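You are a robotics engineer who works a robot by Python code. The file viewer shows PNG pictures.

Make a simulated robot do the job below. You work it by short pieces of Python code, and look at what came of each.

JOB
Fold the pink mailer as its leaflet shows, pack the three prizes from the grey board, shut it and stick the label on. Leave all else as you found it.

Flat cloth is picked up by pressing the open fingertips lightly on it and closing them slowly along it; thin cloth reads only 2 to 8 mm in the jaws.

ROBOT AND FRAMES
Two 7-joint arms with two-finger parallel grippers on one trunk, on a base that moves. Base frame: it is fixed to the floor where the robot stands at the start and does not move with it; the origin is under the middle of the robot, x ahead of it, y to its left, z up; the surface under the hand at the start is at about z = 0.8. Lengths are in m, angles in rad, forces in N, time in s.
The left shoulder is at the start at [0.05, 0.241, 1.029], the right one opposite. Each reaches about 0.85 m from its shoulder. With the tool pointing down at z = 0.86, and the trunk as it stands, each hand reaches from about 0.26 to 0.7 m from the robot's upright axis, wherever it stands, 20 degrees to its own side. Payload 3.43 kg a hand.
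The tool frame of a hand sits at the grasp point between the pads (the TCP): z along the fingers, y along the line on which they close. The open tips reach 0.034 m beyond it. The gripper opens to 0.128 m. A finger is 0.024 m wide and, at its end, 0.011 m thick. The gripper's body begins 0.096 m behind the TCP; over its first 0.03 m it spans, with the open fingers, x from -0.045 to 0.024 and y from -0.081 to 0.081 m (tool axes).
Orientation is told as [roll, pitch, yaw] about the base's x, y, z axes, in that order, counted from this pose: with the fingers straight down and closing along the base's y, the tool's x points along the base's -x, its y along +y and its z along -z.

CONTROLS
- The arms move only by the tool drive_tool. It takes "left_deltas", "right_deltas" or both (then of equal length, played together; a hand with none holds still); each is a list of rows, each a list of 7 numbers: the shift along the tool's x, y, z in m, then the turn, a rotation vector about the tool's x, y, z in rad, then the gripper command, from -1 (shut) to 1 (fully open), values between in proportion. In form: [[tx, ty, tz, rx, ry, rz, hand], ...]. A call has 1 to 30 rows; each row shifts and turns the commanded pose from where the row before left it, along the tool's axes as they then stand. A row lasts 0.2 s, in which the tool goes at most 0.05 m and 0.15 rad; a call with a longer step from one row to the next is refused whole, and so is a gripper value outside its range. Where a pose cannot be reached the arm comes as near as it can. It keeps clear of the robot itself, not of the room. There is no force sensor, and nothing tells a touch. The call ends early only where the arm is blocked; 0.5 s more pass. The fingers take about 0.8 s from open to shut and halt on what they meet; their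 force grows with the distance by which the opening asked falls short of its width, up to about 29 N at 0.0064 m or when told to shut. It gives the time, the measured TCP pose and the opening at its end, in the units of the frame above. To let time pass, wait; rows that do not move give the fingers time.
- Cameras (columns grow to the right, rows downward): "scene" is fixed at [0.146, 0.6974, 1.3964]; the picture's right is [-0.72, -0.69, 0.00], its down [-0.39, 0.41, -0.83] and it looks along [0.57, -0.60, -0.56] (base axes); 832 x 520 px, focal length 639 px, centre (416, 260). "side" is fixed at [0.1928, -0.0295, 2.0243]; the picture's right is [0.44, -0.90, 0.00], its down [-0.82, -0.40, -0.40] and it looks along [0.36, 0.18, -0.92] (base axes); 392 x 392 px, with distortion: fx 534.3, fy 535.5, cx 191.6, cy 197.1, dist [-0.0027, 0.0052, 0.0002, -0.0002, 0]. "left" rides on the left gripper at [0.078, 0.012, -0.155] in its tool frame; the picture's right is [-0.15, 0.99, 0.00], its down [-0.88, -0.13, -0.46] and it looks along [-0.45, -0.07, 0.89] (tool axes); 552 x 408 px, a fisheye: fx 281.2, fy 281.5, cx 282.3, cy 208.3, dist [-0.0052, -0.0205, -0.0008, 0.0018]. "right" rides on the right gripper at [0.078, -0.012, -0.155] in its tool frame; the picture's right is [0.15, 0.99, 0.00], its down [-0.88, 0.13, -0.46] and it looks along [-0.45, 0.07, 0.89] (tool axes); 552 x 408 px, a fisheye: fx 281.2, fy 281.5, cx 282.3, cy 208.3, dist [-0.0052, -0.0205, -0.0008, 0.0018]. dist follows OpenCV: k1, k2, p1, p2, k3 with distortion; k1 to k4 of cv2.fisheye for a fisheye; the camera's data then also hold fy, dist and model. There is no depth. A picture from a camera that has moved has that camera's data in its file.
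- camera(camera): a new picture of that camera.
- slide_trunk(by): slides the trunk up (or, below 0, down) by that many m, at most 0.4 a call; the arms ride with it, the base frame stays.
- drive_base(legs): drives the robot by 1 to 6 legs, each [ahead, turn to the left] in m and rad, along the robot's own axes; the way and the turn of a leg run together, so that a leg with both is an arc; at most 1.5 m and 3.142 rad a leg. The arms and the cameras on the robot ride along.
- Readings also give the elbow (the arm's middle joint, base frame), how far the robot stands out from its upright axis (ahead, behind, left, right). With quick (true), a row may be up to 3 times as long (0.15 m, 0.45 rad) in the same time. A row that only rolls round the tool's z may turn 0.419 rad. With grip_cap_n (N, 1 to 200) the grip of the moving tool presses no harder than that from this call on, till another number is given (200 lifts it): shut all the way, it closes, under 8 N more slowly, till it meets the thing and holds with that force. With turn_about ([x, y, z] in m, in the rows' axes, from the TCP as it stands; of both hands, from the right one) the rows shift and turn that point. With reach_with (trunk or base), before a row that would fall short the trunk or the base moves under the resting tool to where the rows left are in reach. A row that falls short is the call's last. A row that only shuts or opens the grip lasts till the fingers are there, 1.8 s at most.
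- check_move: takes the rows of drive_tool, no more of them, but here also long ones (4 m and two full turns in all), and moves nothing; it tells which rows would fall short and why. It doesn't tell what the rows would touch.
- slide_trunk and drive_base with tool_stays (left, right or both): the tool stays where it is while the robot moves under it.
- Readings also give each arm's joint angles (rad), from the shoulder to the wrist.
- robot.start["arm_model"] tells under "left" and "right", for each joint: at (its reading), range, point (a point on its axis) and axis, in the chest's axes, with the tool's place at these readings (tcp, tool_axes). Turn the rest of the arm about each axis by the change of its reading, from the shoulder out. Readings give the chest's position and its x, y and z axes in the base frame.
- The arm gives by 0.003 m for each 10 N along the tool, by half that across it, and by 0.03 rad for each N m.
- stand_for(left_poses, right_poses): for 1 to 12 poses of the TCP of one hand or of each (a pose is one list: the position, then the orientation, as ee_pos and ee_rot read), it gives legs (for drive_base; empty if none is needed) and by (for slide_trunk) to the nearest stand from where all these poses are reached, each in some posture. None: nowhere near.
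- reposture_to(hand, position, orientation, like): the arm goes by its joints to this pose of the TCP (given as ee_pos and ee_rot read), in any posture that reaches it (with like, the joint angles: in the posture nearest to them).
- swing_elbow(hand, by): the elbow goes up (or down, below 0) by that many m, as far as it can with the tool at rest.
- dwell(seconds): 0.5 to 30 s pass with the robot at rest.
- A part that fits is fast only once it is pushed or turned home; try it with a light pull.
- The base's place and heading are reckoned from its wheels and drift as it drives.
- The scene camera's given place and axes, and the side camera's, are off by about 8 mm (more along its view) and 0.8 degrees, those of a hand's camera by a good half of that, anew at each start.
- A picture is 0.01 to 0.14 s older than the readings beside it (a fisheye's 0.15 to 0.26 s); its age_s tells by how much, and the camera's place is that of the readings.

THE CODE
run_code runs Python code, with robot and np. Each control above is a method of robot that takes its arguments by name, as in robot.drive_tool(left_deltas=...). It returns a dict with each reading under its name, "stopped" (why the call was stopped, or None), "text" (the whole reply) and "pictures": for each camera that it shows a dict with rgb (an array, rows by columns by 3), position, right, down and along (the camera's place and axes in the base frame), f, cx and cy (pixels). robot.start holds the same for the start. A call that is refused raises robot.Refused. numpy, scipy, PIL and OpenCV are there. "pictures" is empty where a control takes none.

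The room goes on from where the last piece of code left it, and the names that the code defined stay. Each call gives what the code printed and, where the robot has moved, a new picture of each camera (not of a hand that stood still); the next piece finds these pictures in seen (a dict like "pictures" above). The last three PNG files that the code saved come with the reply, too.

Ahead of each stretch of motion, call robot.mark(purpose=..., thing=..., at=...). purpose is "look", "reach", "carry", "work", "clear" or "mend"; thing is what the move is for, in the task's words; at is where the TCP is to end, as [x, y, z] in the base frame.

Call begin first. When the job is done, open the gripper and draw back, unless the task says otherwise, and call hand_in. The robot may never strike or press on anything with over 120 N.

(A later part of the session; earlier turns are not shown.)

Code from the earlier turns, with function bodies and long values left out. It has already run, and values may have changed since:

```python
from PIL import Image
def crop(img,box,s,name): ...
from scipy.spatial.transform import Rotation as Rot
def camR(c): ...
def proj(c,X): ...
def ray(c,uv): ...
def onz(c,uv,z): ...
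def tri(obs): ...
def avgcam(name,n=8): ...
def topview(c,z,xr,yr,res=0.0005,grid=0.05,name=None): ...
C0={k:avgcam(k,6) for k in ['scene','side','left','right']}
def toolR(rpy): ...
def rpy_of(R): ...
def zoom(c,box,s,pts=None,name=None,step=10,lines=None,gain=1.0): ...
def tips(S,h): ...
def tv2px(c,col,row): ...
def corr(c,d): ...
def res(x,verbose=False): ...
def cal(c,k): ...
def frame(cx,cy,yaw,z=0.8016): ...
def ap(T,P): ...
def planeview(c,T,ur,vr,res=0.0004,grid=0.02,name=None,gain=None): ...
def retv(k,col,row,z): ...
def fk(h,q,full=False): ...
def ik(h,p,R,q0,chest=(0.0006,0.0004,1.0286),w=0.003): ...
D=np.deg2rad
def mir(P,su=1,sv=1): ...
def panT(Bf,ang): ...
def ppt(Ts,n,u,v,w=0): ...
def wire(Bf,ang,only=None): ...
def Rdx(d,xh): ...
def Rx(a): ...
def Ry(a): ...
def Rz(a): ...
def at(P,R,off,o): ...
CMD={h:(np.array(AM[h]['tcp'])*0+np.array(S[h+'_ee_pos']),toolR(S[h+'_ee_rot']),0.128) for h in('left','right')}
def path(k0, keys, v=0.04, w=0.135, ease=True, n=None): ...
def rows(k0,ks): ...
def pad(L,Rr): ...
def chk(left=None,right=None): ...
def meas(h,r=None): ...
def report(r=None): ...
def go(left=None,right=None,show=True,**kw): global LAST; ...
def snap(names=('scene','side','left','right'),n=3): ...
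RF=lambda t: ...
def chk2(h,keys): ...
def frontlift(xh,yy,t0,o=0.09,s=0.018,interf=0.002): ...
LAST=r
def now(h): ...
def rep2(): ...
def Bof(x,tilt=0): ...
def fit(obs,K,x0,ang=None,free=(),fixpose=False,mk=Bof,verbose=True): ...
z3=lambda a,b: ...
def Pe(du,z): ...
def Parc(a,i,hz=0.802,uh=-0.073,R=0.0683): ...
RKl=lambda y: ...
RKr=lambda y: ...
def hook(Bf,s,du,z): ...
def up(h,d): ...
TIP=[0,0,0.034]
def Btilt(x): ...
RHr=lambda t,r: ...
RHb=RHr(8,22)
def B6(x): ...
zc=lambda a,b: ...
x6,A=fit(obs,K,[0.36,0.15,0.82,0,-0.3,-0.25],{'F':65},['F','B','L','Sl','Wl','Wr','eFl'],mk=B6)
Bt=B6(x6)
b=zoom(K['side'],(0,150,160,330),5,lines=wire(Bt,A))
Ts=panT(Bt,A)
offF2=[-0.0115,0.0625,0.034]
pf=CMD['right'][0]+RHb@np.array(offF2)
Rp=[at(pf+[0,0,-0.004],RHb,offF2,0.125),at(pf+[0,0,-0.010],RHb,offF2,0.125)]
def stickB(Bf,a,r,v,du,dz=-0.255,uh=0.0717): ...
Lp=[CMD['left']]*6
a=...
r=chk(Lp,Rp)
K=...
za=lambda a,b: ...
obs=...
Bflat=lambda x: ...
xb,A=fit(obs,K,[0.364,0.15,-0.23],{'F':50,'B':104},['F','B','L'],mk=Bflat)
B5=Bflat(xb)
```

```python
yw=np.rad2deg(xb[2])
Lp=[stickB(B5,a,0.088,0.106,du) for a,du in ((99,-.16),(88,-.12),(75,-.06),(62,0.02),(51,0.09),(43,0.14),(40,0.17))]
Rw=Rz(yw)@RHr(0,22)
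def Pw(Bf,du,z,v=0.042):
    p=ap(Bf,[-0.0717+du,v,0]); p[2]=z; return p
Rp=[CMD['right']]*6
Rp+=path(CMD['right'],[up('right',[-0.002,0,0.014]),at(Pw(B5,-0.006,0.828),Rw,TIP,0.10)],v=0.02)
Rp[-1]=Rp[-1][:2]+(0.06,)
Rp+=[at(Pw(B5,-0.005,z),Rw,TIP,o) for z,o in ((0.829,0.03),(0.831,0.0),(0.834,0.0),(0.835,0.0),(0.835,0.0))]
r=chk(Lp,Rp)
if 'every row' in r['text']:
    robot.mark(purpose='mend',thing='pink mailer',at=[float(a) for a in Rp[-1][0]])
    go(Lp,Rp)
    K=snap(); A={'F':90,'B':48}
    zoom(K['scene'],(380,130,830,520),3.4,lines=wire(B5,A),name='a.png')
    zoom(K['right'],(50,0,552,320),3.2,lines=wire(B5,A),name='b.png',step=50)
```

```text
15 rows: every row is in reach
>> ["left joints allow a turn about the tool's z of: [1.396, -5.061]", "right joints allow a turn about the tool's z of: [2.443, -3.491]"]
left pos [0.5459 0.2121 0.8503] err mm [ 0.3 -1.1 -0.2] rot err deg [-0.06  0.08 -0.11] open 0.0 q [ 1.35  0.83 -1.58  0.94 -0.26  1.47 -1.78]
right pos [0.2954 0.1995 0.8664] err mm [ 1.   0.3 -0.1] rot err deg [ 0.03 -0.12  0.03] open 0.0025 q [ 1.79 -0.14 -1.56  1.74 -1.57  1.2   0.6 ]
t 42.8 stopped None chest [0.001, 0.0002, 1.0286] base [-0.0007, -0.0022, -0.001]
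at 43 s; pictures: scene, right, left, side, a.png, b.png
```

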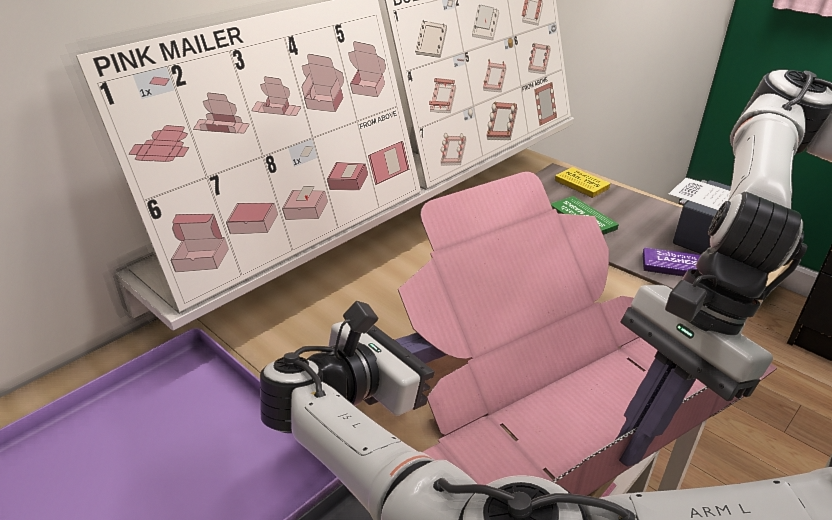

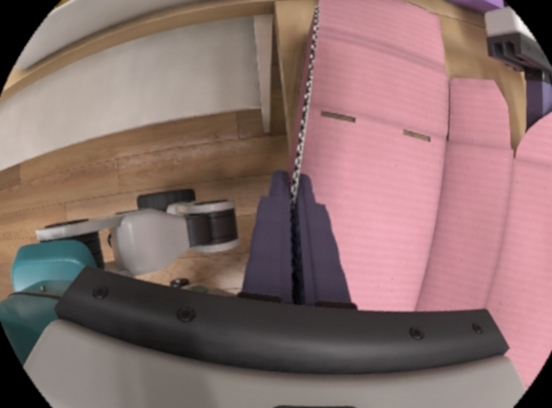

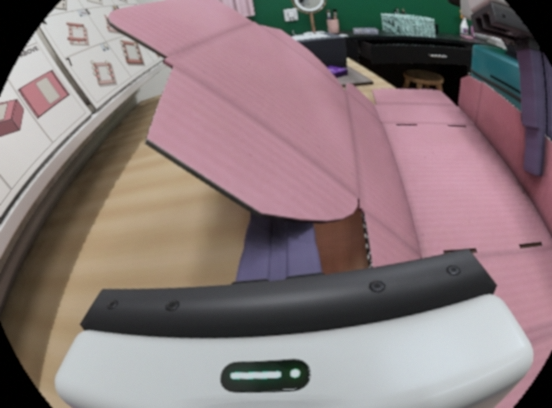

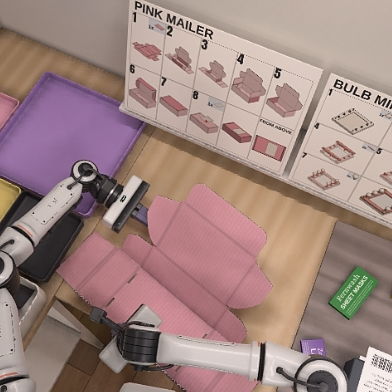

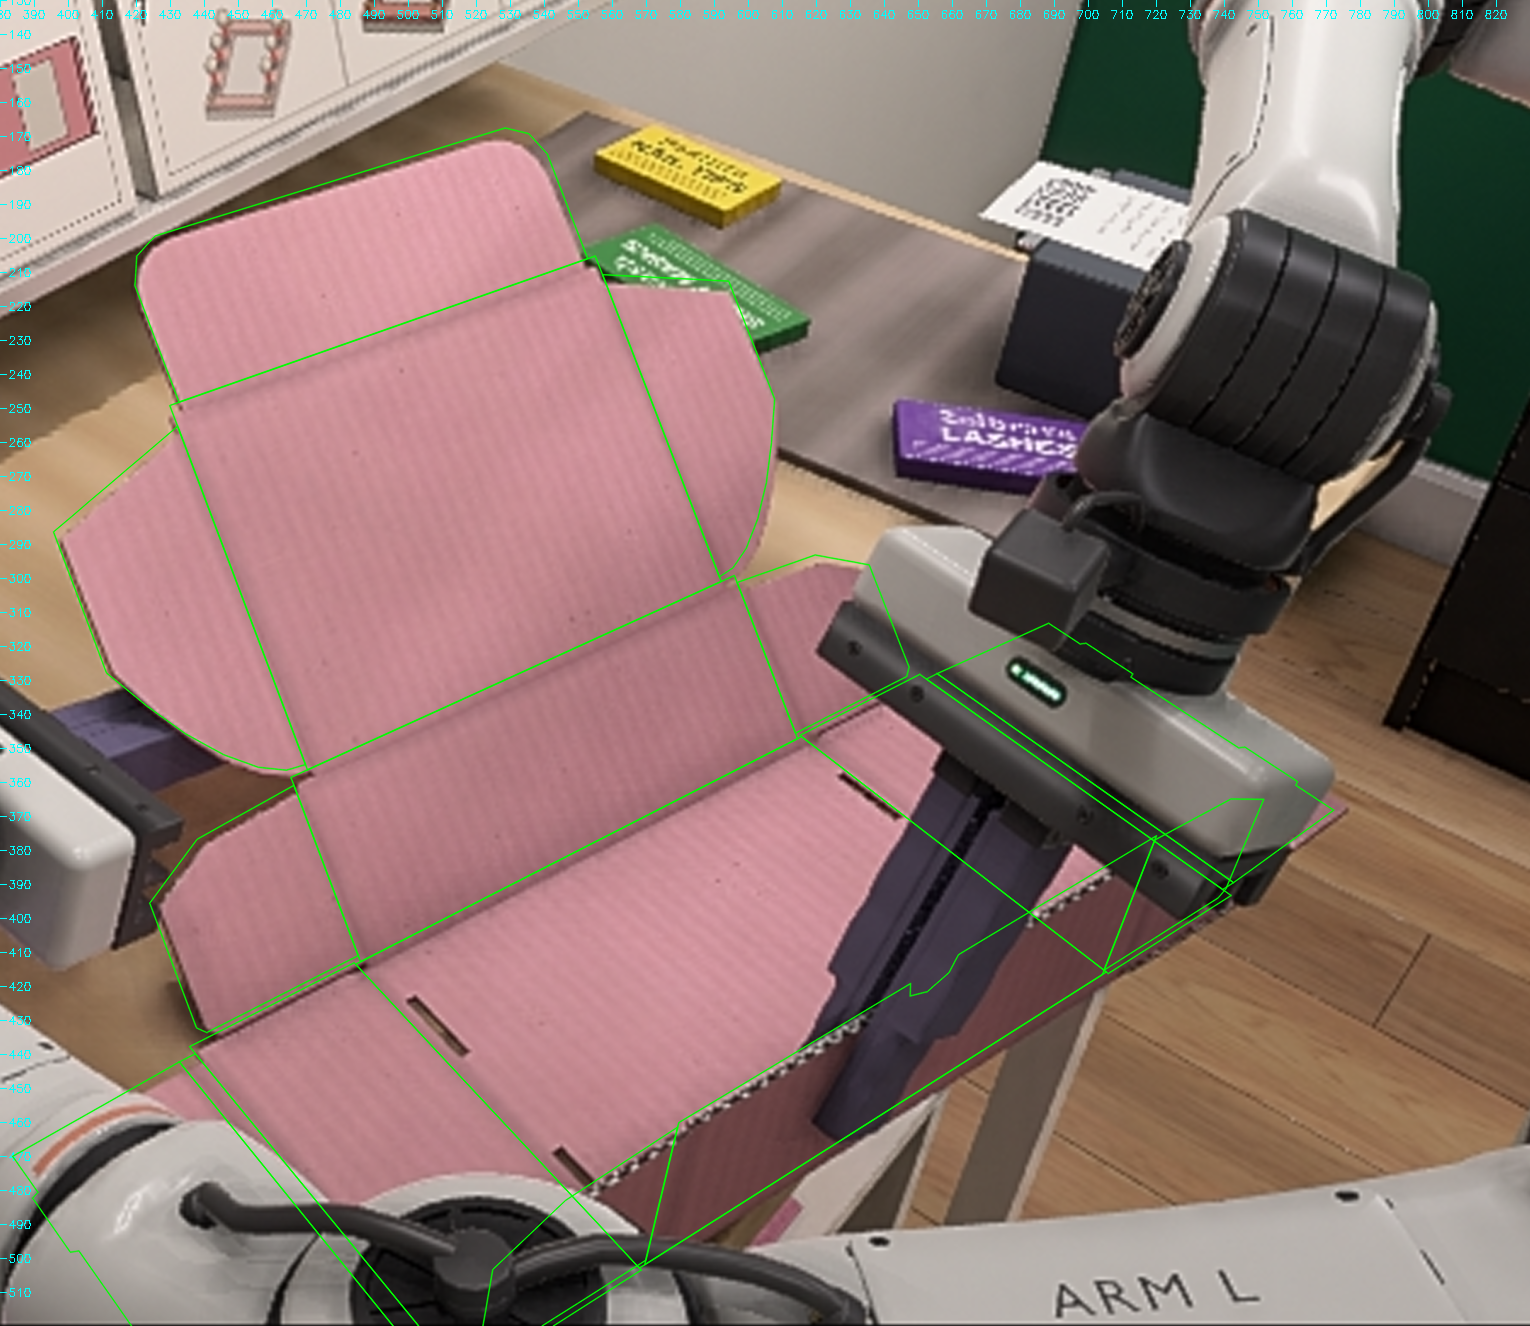

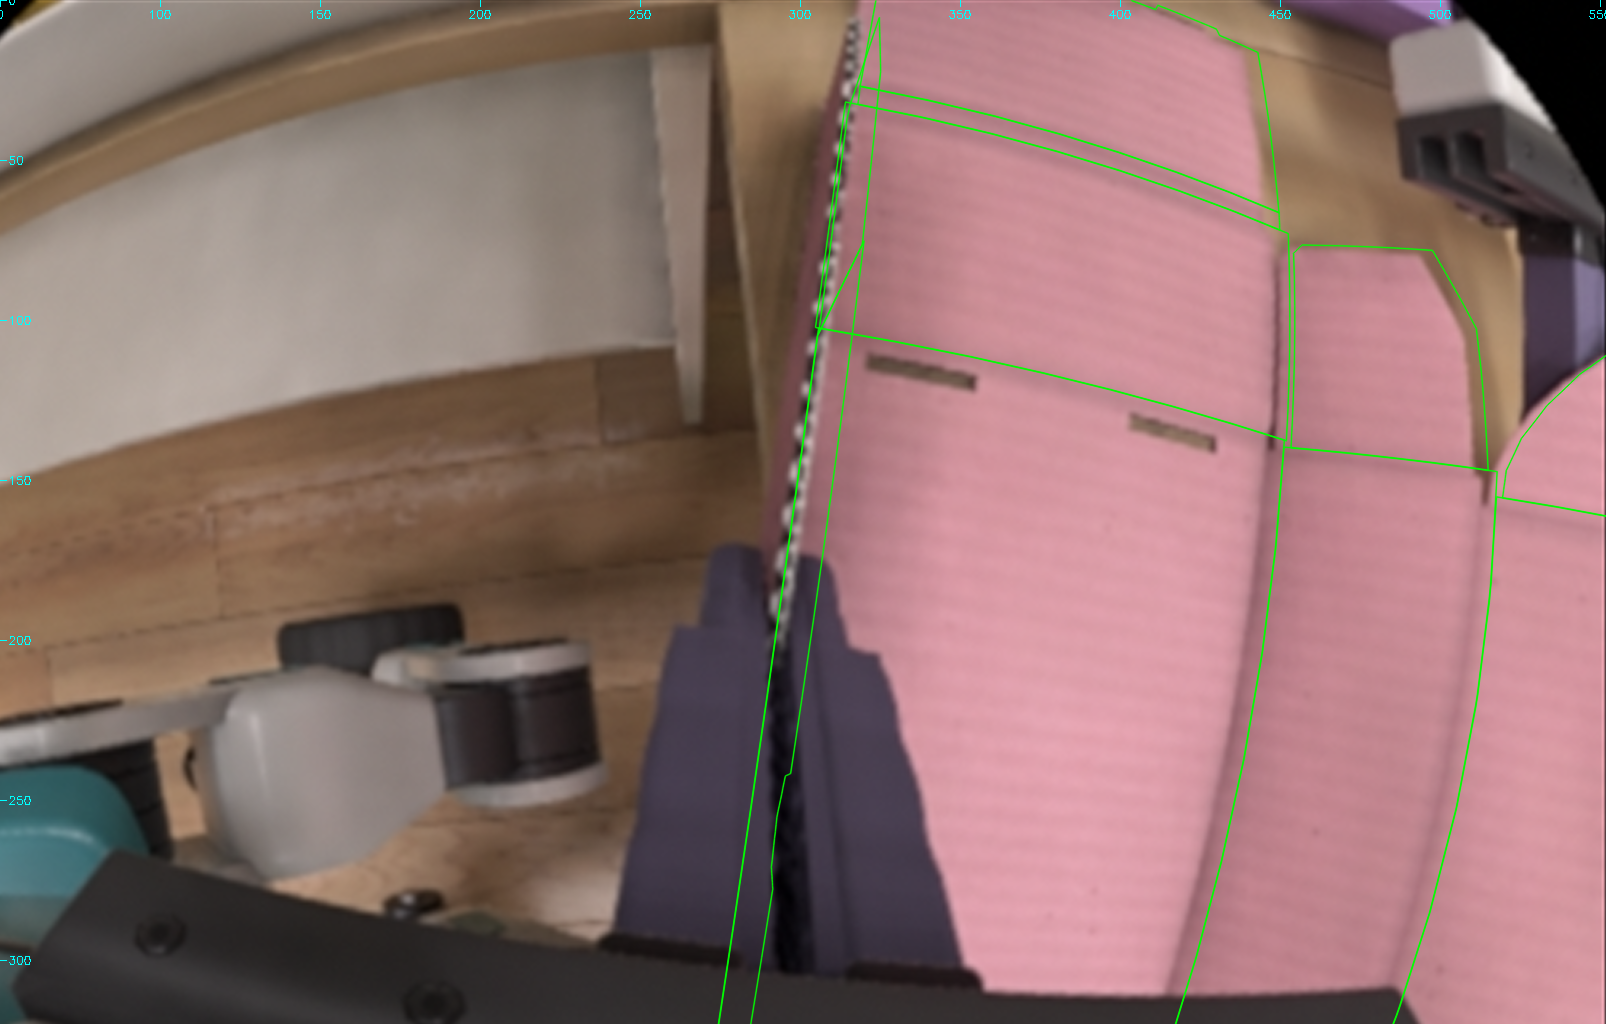

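```python
def moveby(k,Ta,Tb,o=None):
    M=Tb@np.linalg.inv(Ta); return (ap(M,k[0]),M[:3,:3]@k[1],k[2] if o is None else o)
B5c=B5.copy(); B5c[:3,3]=ap(B5,[-0.004,0,0])
B7a=frame(0.364,0.124,0,0.8025); B7=frame(0.399,0.124,0,0.8025)
kr=moveby(CMD['right'],B5c,B7a)
Rp=path(CMD['right'],[kr],n=6)
Rp+=[(kr[0],kr[1],o) for o in (0.010,0.018,0.026,0.036,0.06)]+[(kr[0]+[0.005,0,0.002],kr[1],0.09)]
Lp=path(CMD['left'],[stickB(B7,38,0.09,0.100,0.05)],n=5)
r=chk(Lp,Rp)
if 'every row' in r['text']:
    robot.mark(purpose='mend',thing='pink mailer',at=[float(a) for a in Rp[-1][0]])
    go(Lp,Rp)
    K=snap(); A={'F':55,'B':47}
    zoom(K['scene'],(350,130,800,520),3.4,lines=wire(B7,A),name='a.png')
    zoom(K['right'],(50,0,552,320),3.2,lines=wire(B7,A),name='b.png',step=50)
```

```text
12 rows: every row is in reach
>> ["left joints allow a turn about the tool's z of: [1.396, -5.061]", "right joints allow a turn about the tool's z of: [3.665, -3.142]"]
left pos [0.5651 0.2189 0.8486] err mm [-0.6 -0.2 -0.3] rot err deg [-0.23 -0.03 -0.15] open 0.0 q [ 1.33  0.86 -1.56  0.97 -0.25  1.35 -1.76]
right pos [0.2955 0.1547 0.8681] err mm [-0.8  1.4 -0.4] rot err deg [-0.06  0.   -0.07] open 0.0903 q [ 1.74  0.03 -1.52  1.86 -1.5   1.2   0.29]
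t 46.5 stopped None chest [0.001, 0.0003, 1.0286] base [-0.0007, -0.0022, -0.001]
at 47 s; pictures: scene, right, left, side, a.png, b.png
```

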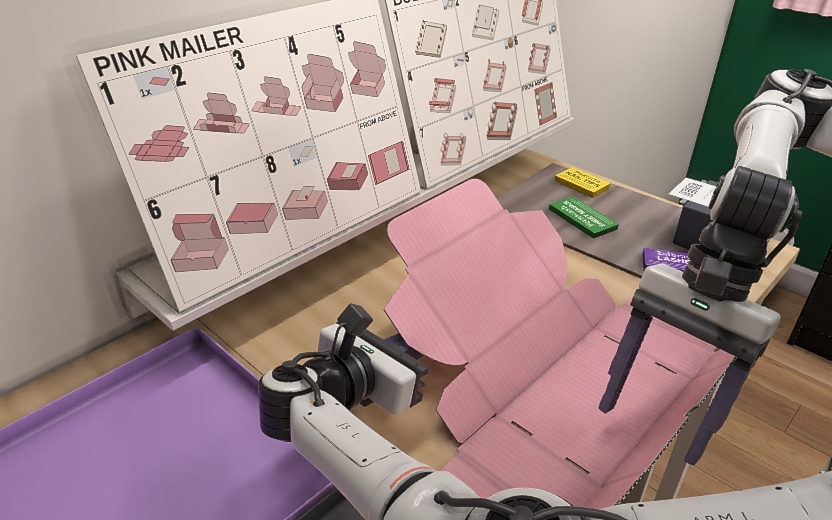

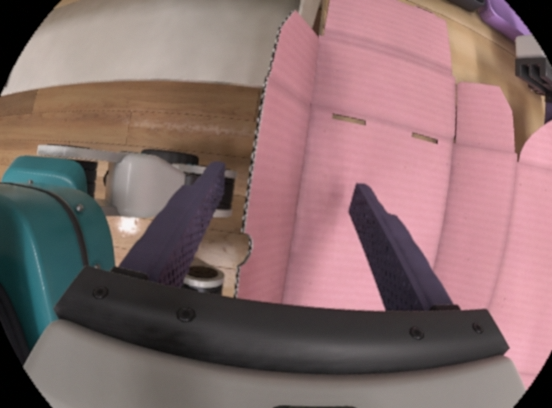

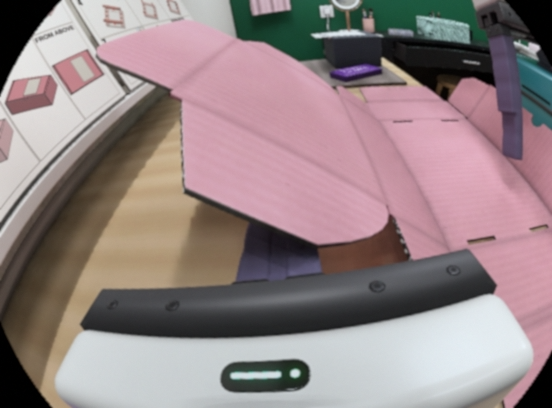

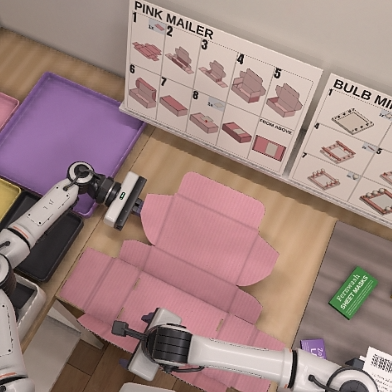

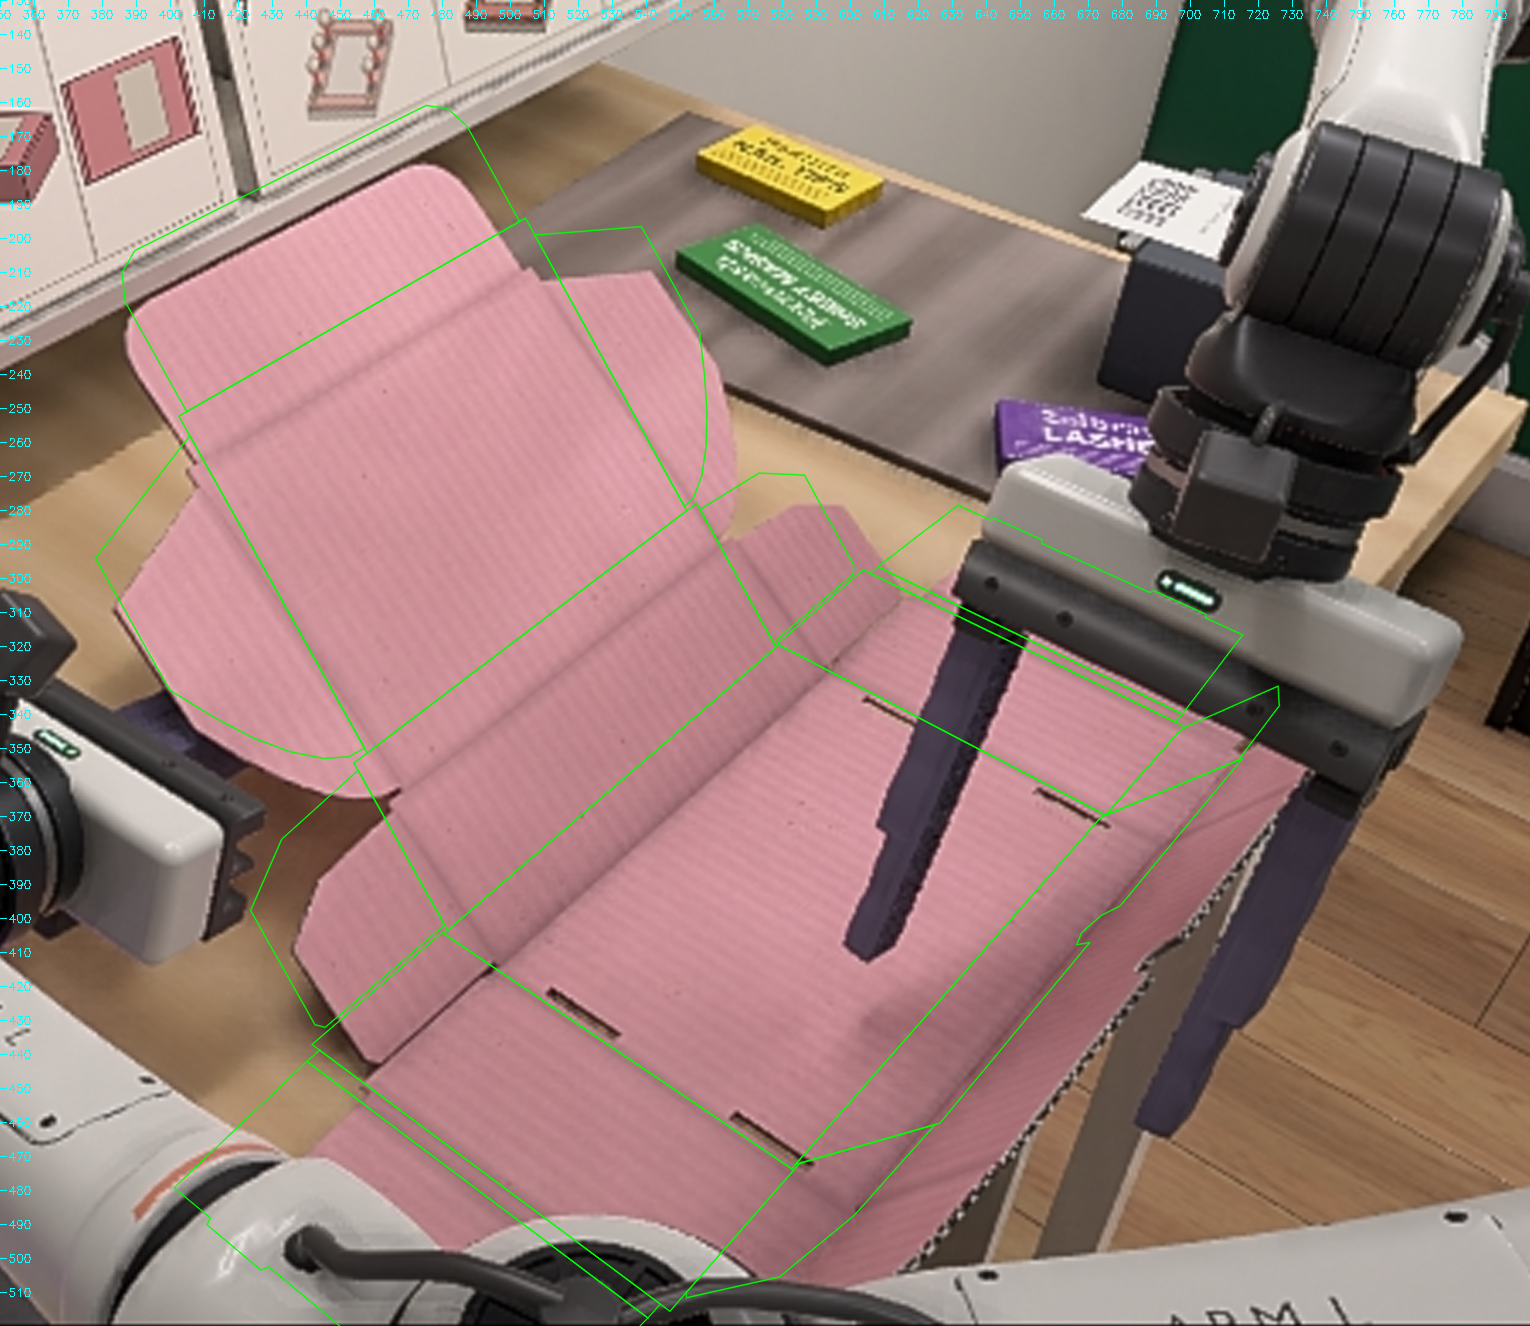

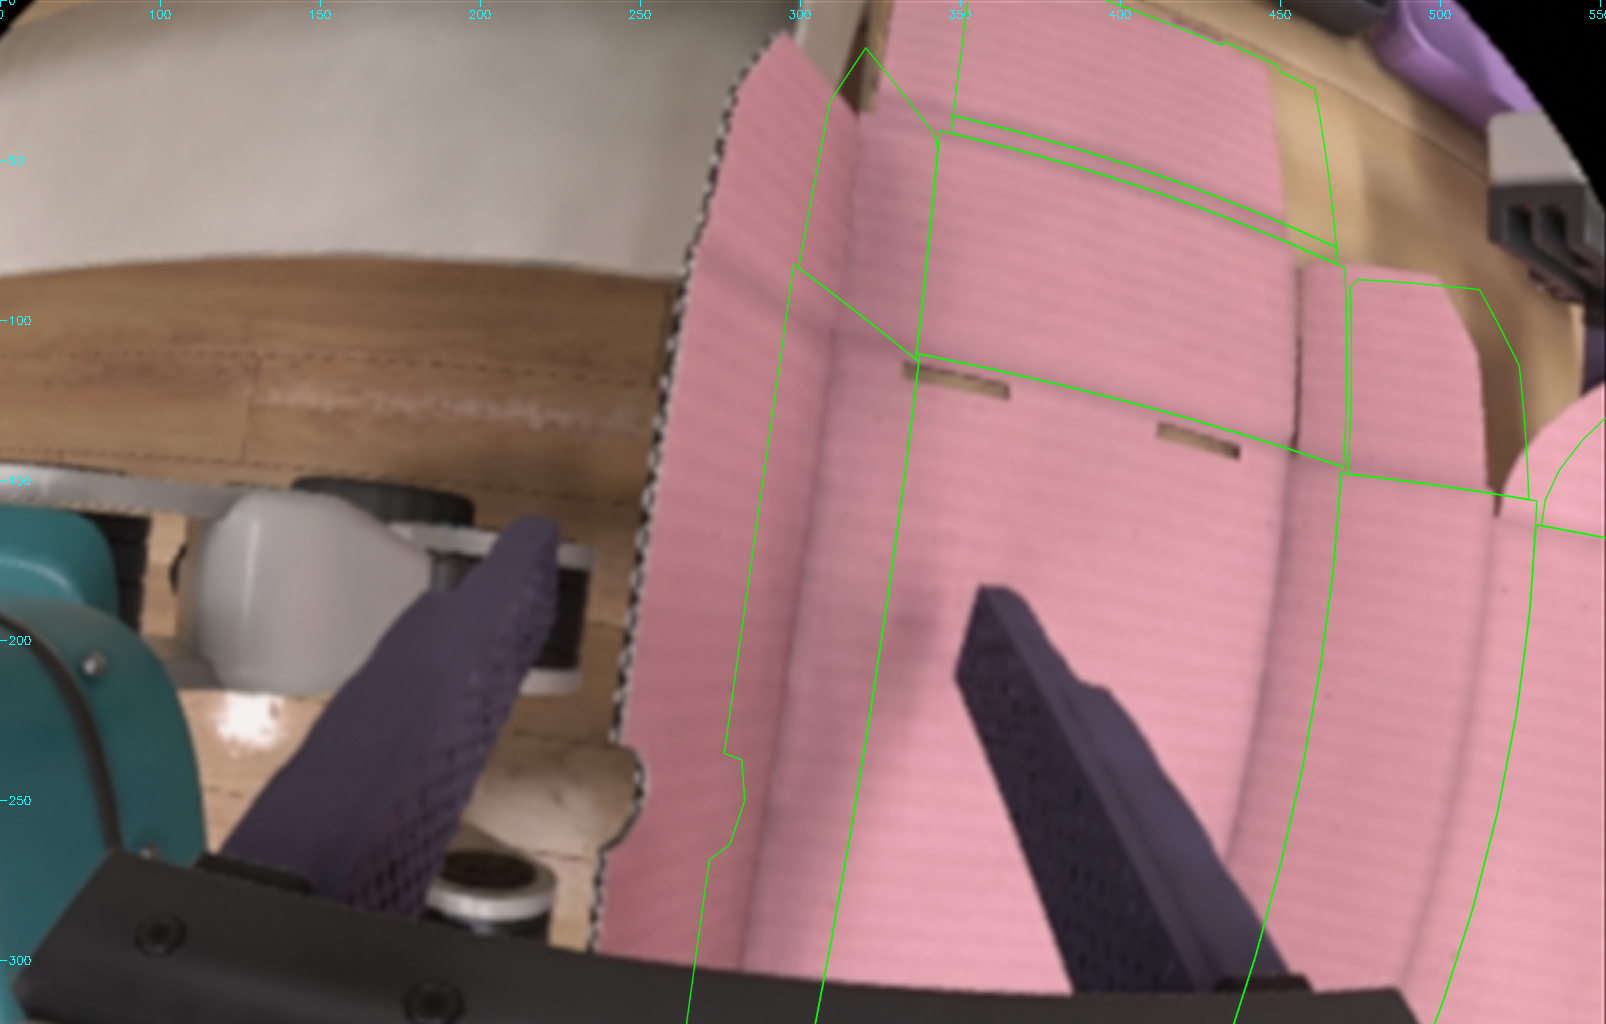

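```python
za=lambda a,b:(350+a/3.4,130+b/3.4)
obs=[('scene','base',38,106,za(584,1013)),('scene','base',-38,106,za(771,1140)),('scene','base',-38,-106,za(1073,808)),('scene','Wl',252,162,za(117,609)),('scene','Wr',252,-162,za(653,272)),('scene','L',280,102,za(188,468)),('scene','L',280,-102,za(532,268)),('scene','eBl',122,177,za(294,950)),('scene','L',142.5,102,za(398,791)),('scene','F',-140,11,za(1148,968)),
('right','base',-38,106,zc(956,380)),('right','base',38,106,zc(1198,441)),('right','F',-140,11,zc(620,741)),('right','F',-140,-11,zc(607,850)),('right','F',-129.5,0,zc(643,790)),('right','L',142.5,102,zc(1497,514))]
xb,A=fit(obs,K,[0.38,0.124,0],{'F':55,'B':42},['F','B','L'],mk=Bflat); B7=Bflat(xb)
zoom(K['left'],(50,0,552,320),3.2,lines=wire(B7,A),name='c.png',step=50)
```

```text
pose [ 0.3746  0.1238 -0.0034] {'F': np.float64(59.4), 'B': np.float64(37.6), 'L': np.float64(2.0)} res [0.1, -0.3, 1.0, 0.1, 0.4, 0.4, -1.8, -0.5, -0.4, -0.8, 0.2, -0.0, -0.3, -0.7, -1.0, -0.0, 0.4, -1.1, 0.8, 0.4, -0.9, 0.1, -0.4, -0.2, 0.3, -0.0, 0.3, -0.1, 0.4, -0.2, -0.9, 0.2]
at 47 s; pictures: c.png
```

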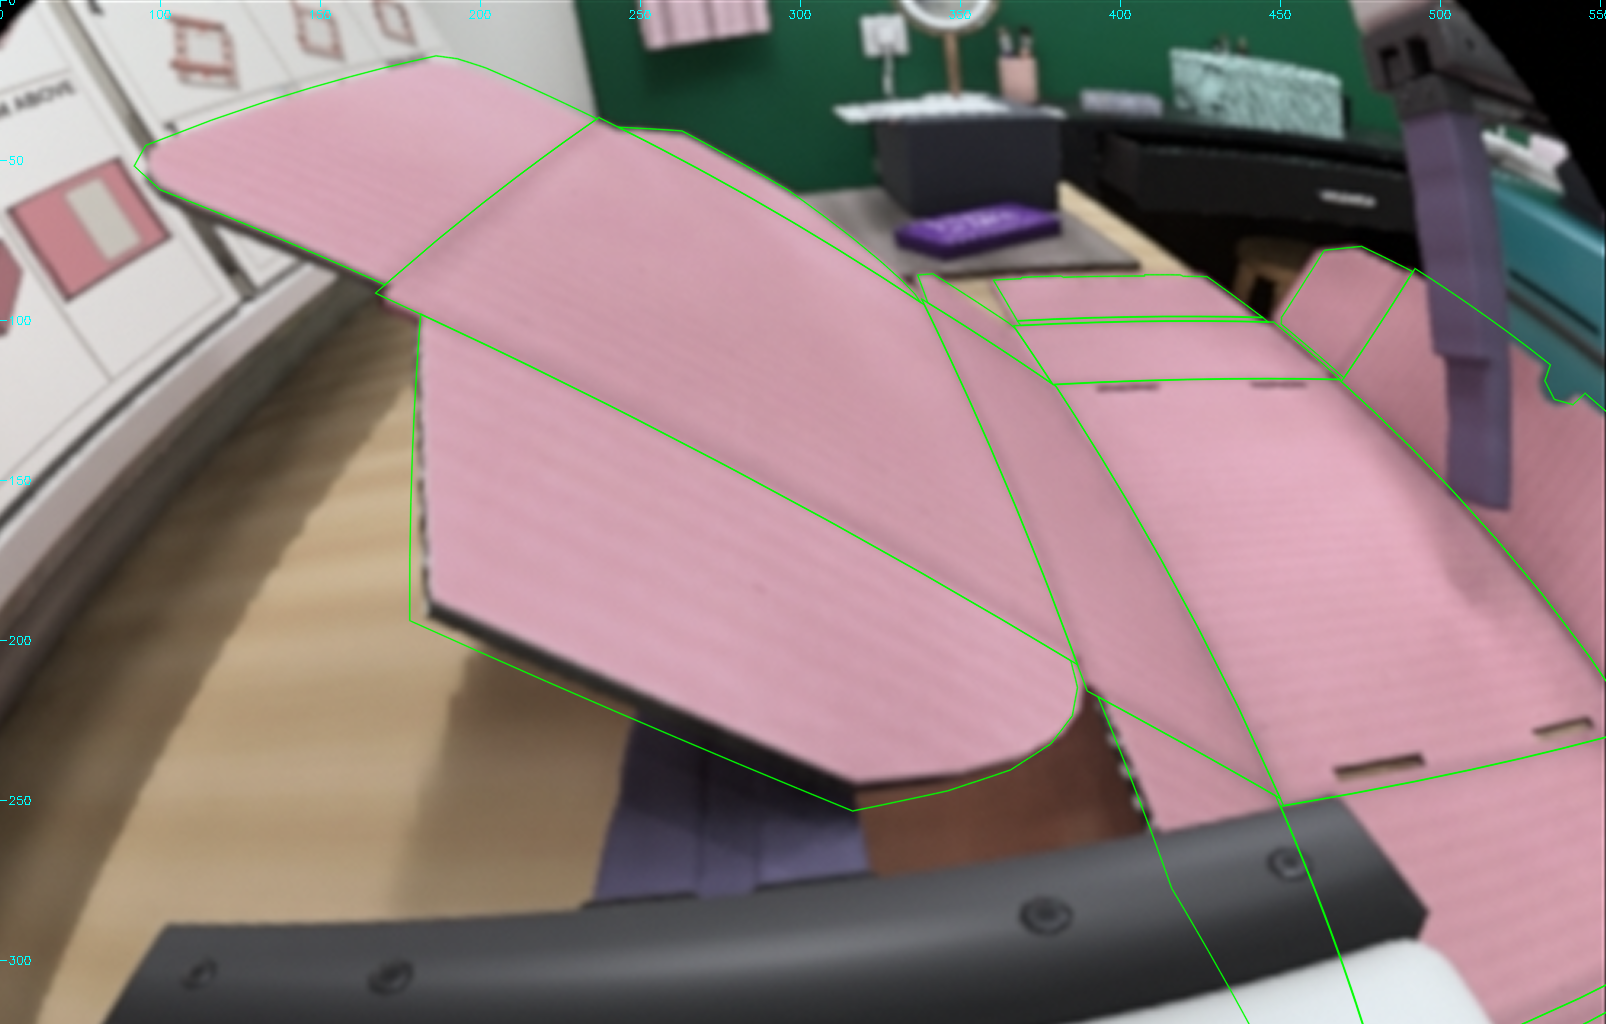

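```python
VERT=np.array([[sx*0.012,sy*0.011,0.034] for sx in(1,-1) for sy in(1,-1)]+[[sx*0.012,sy*0.018,-0.006] for sx in(1,-1) for sy in(1,-1)])-np.array(TIP)
def push(Ts,n,u,v,R,side=-1,th=0.0025,o=0.0,gap=0.0,verts=VERT):
    # shut fingers touching panel n from its outer (-1) or inner (+1) face; tip centre over flat point u,v
    T=Ts[n]; N=T[:3,2]*(-side)      # pushing direction
    s=((verts@R.T)@N).max()
    P=ppt(Ts,n,u,v)-N*(s+gap+(th if side<0 else 0))
    return at(P,R,TIP,o)
def RstB(Bf,du,dz): return Rdx(Bf[:3,:3]@np.array([du,-np.sqrt(1-du*du-dz*dz),dz]),[0,0,1])
def kB(a,du,dz,r=0.086,v=62): return push(panT(B7,{'B':a}),'B',71.7+r*1000,v,RstB(B7,du,dz))
print(kB(36,0.05,-0.255,0.11)[0],CMD['left'][0])
RHf=RHr(0,25); offH=[-0.0115,0,0.034]
Pf=ap(B7,[0.003,-0.213,0]); Pf[2]=0.803
Rp=path(CMD['right'],[up('right',[0.005,-0.02,0.035]),at(Pf+[-0.02,0.05,0.07],RHf,offH,0.09),at(Pf+[0,0,0.025],RHf,offH,0.09),at(Pf+[0,0,0.005],RHf,offH,0.09)])+[at(Pf+[0,0,-0.002],RHf,offH,0.09),at(Pf+[0,0,-0.006],RHf,offH,0.09)]
seq=[(42,.02,-.255,.10),(52,-.05,-.255,.092),(64,-.14,-.255,.088),(77,-.22,-.255,.086),(90,-.27,-.255,.086),(103,-.27,-.28,.085),(116,-.23,-.32,.083),(128,-.17,-.37,.081),(139,-.12,-.41,.08),(146,-.1,-.43,.08),(149,-.1,-.44,.08)]
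Lp=[CMD['left']]*(len(Rp)+1)+[kB(*s) for s in seq]
r=chk(Lp,Rp)
if 'every row' in r['text']:
    robot.mark(purpose='work',thing='back wall of the pink mailer',at=[float(a) for a in Lp[-1][0]])
    go(Lp,Rp)
    K=snap(); A={'F':57,'B':149}
    zoom(K['scene'],(380,230,830,520),3.4,lines=wire(B7,A),name='a.png')
    zoom(K['right'],(50,0,552,320),3.2,lines=wire(B7,A),name='b.png',step=50)
```

```text
[0.55260483 0.21804821 0.85010952] [0.56571866 0.21913689 0.848928  ]
23 rows: every row is in reach
>> ["left joints allow a turn about the tool's z of: [1.396, -4.712]", "right joints allow a turn about the tool's z of: [3.316, -2.618]"]
left pos [0.3901 0.2164 0.875 ] err mm [-0.1  0.3  1.7] rot err deg [-0.24 -0.15  0.03] open 0.0 q [ 1.5   1.34 -1.64  1.79 -0.48  1.21 -1.55]
right pos [ 0.3758 -0.093   0.8374] err mm [-1.1  0.1  4.7] rot err deg [ 0.27 -0.1   0.57] open 0.0904 q [ 1.55  0.89 -1.46  2.13 -1.38  1.25 -0.36]
t 51.5 stopped None chest [0.0002, 0.001, 1.0263] base [-0.0007, -0.0022, -0.001]
at 52 s; pictures: scene, right, left, side, a.png, b.png
```

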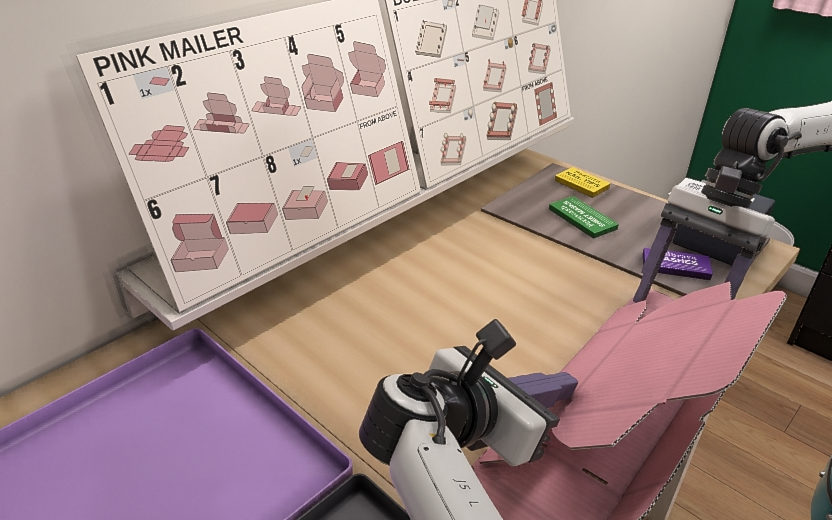

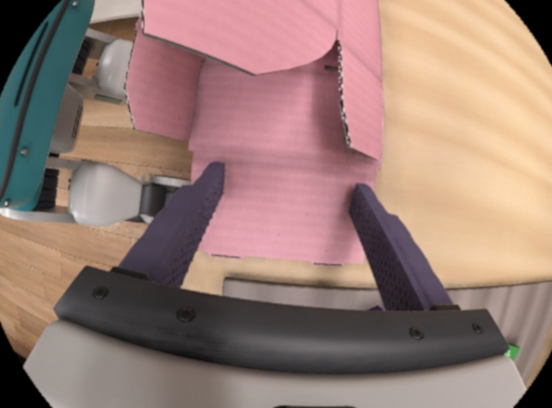

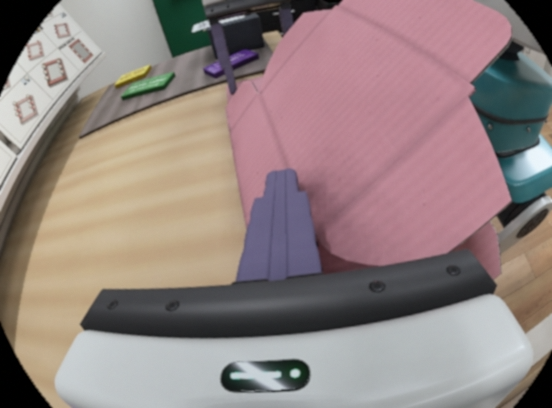

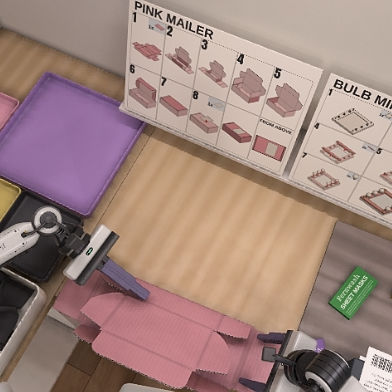

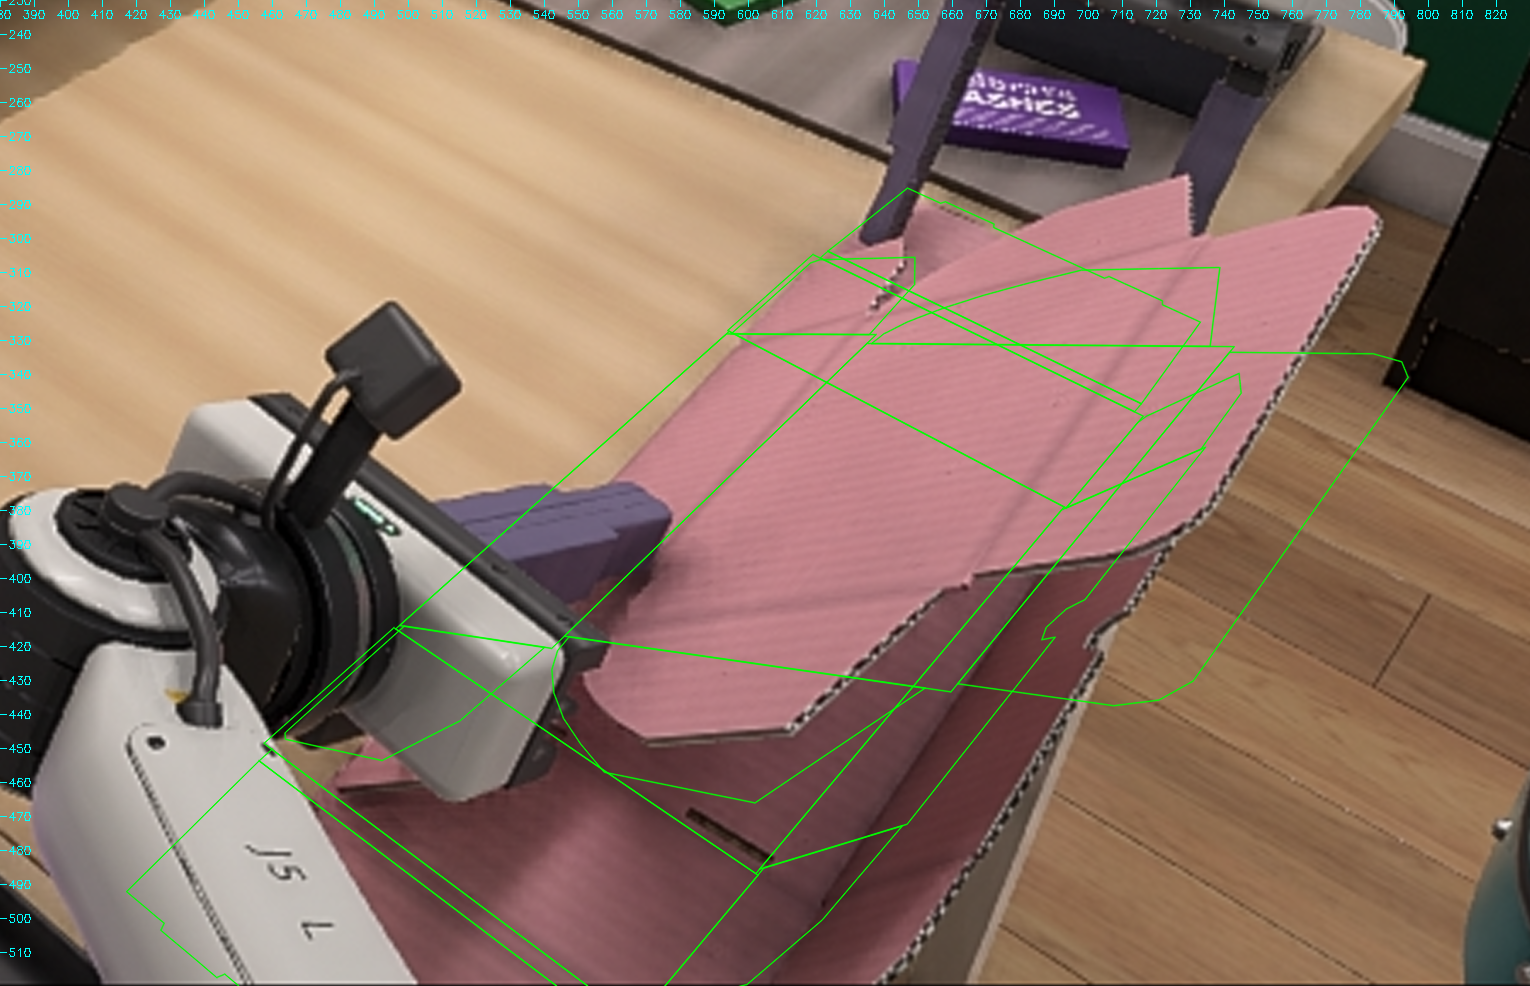

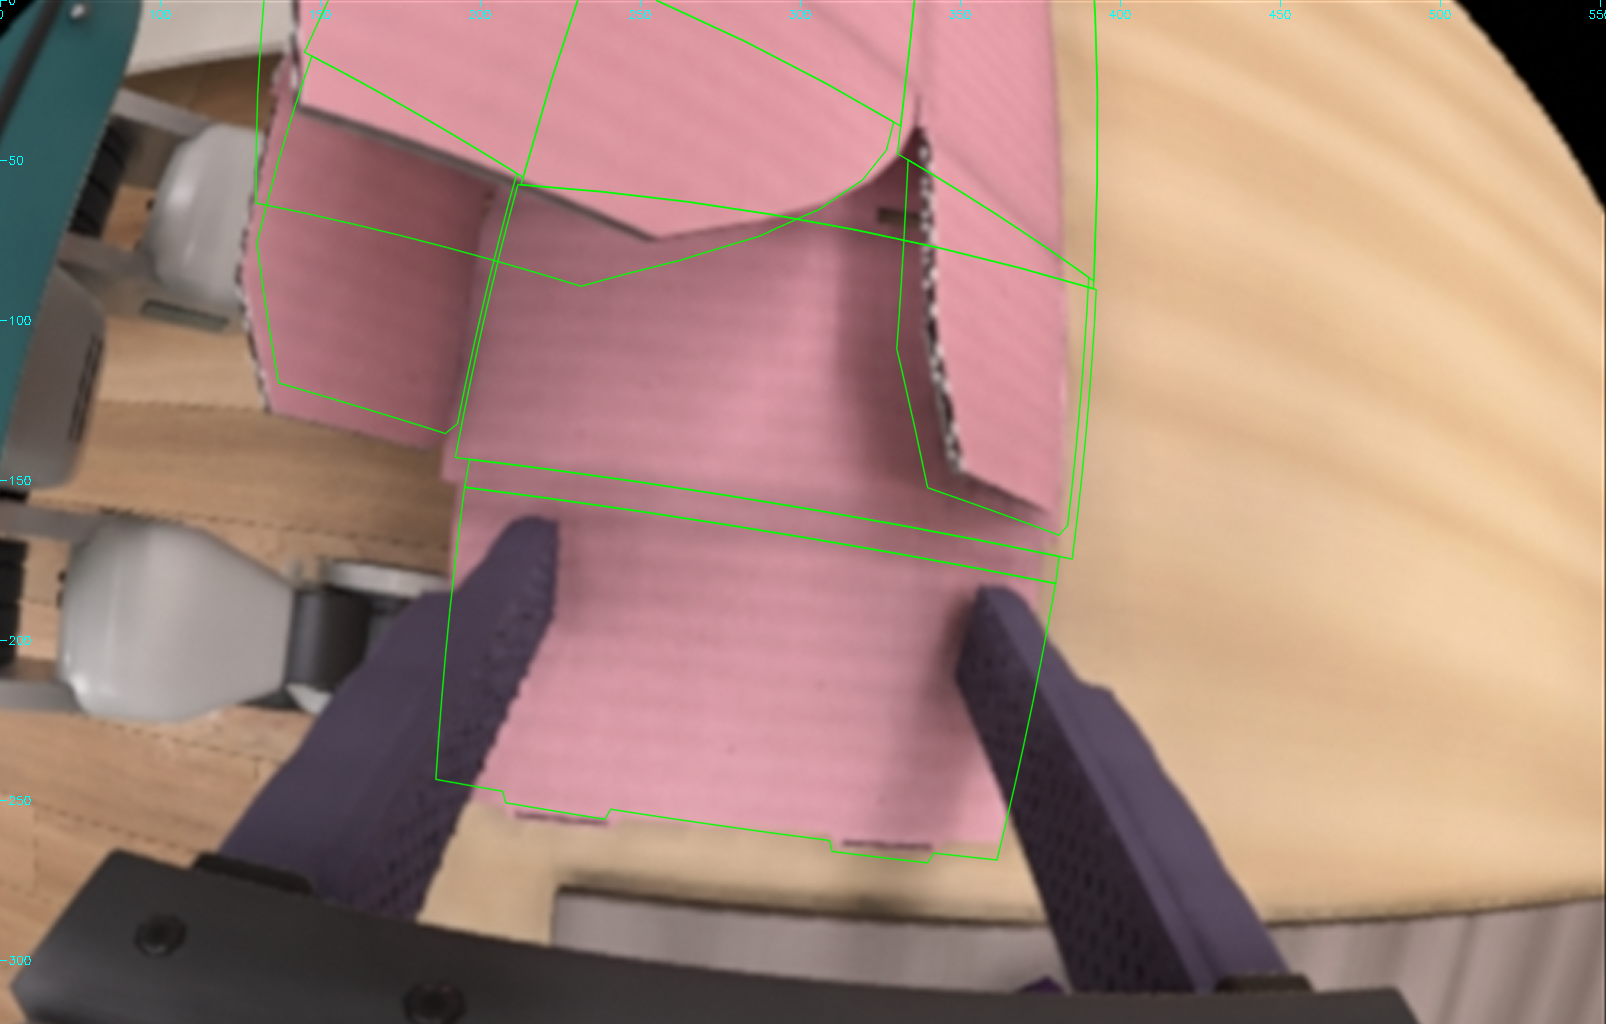

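```python
za=lambda a,b:(380+a/3.4,230+b/3.4)
obs=[('scene','base',-38,106,za(729,837)),('scene','Wl',252,162,za(793,730)),('scene','Wr',252,-162,za(1188,178)),('scene','L',280,102,za(968,583)),('scene','F',-140,11,za(1100,645)),('scene','base',-71.7,110,za(824,903)),('scene','Wl',200,162,za(646,740)),
('right','Sr',-72.5,-181.5,zc(441,478)),('right','Ir',37.5,-257,zc(887,845)),('right','Ir',-37.5,-257,zc(562,819)),('right','Wr',252,-162,zc(298,108)),('right','Wr',200,-162,zc(655,240)),('right','eBr',122,-177,zc(956,470)),('right','eFr',-122,-177,zc(272,412))]
xb,A=fit(obs,K,[0.36,0.124,0.08],{'F':57,'B':135},['F','B','L'],mk=Bflat); B8=Bflat(xb)
zoom(K['scene'],(380,230,830,520),3.4,lines=wire(B8,A),name='a.png')
zoom(K['left'],(50,0,552,320),3.2,lines=wire(B8,A),name='c.png',step=50)
Ts=panT(B8,A); pt=CMD['left'][0]+CMD['left'][1]@np.array(TIP); print(ap(np.linalg.inv(Ts['B']),pt))
```

```text
pose [0.3605 0.1247 0.0644] {'F': np.float64(59.5), 'B': np.float64(138.4), 'L': np.float64(-2.3)} res [1.2, -0.5, -1.4, -0.9, 1.2, -1.2, -0.0, 0.3, 0.5, -0.7, 0.6, -0.0, -0.7, 0.3, 0.9, -1.3, 2.1, -0.6, 1.4, -0.2, -2.6, 0.3, -0.0, 0.6, -0.0, -0.7, -0.5, -0.8]
[ 0.13986358  0.05929097 -0.01412576]
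at 52 s; pictures: a.png, c.png
```

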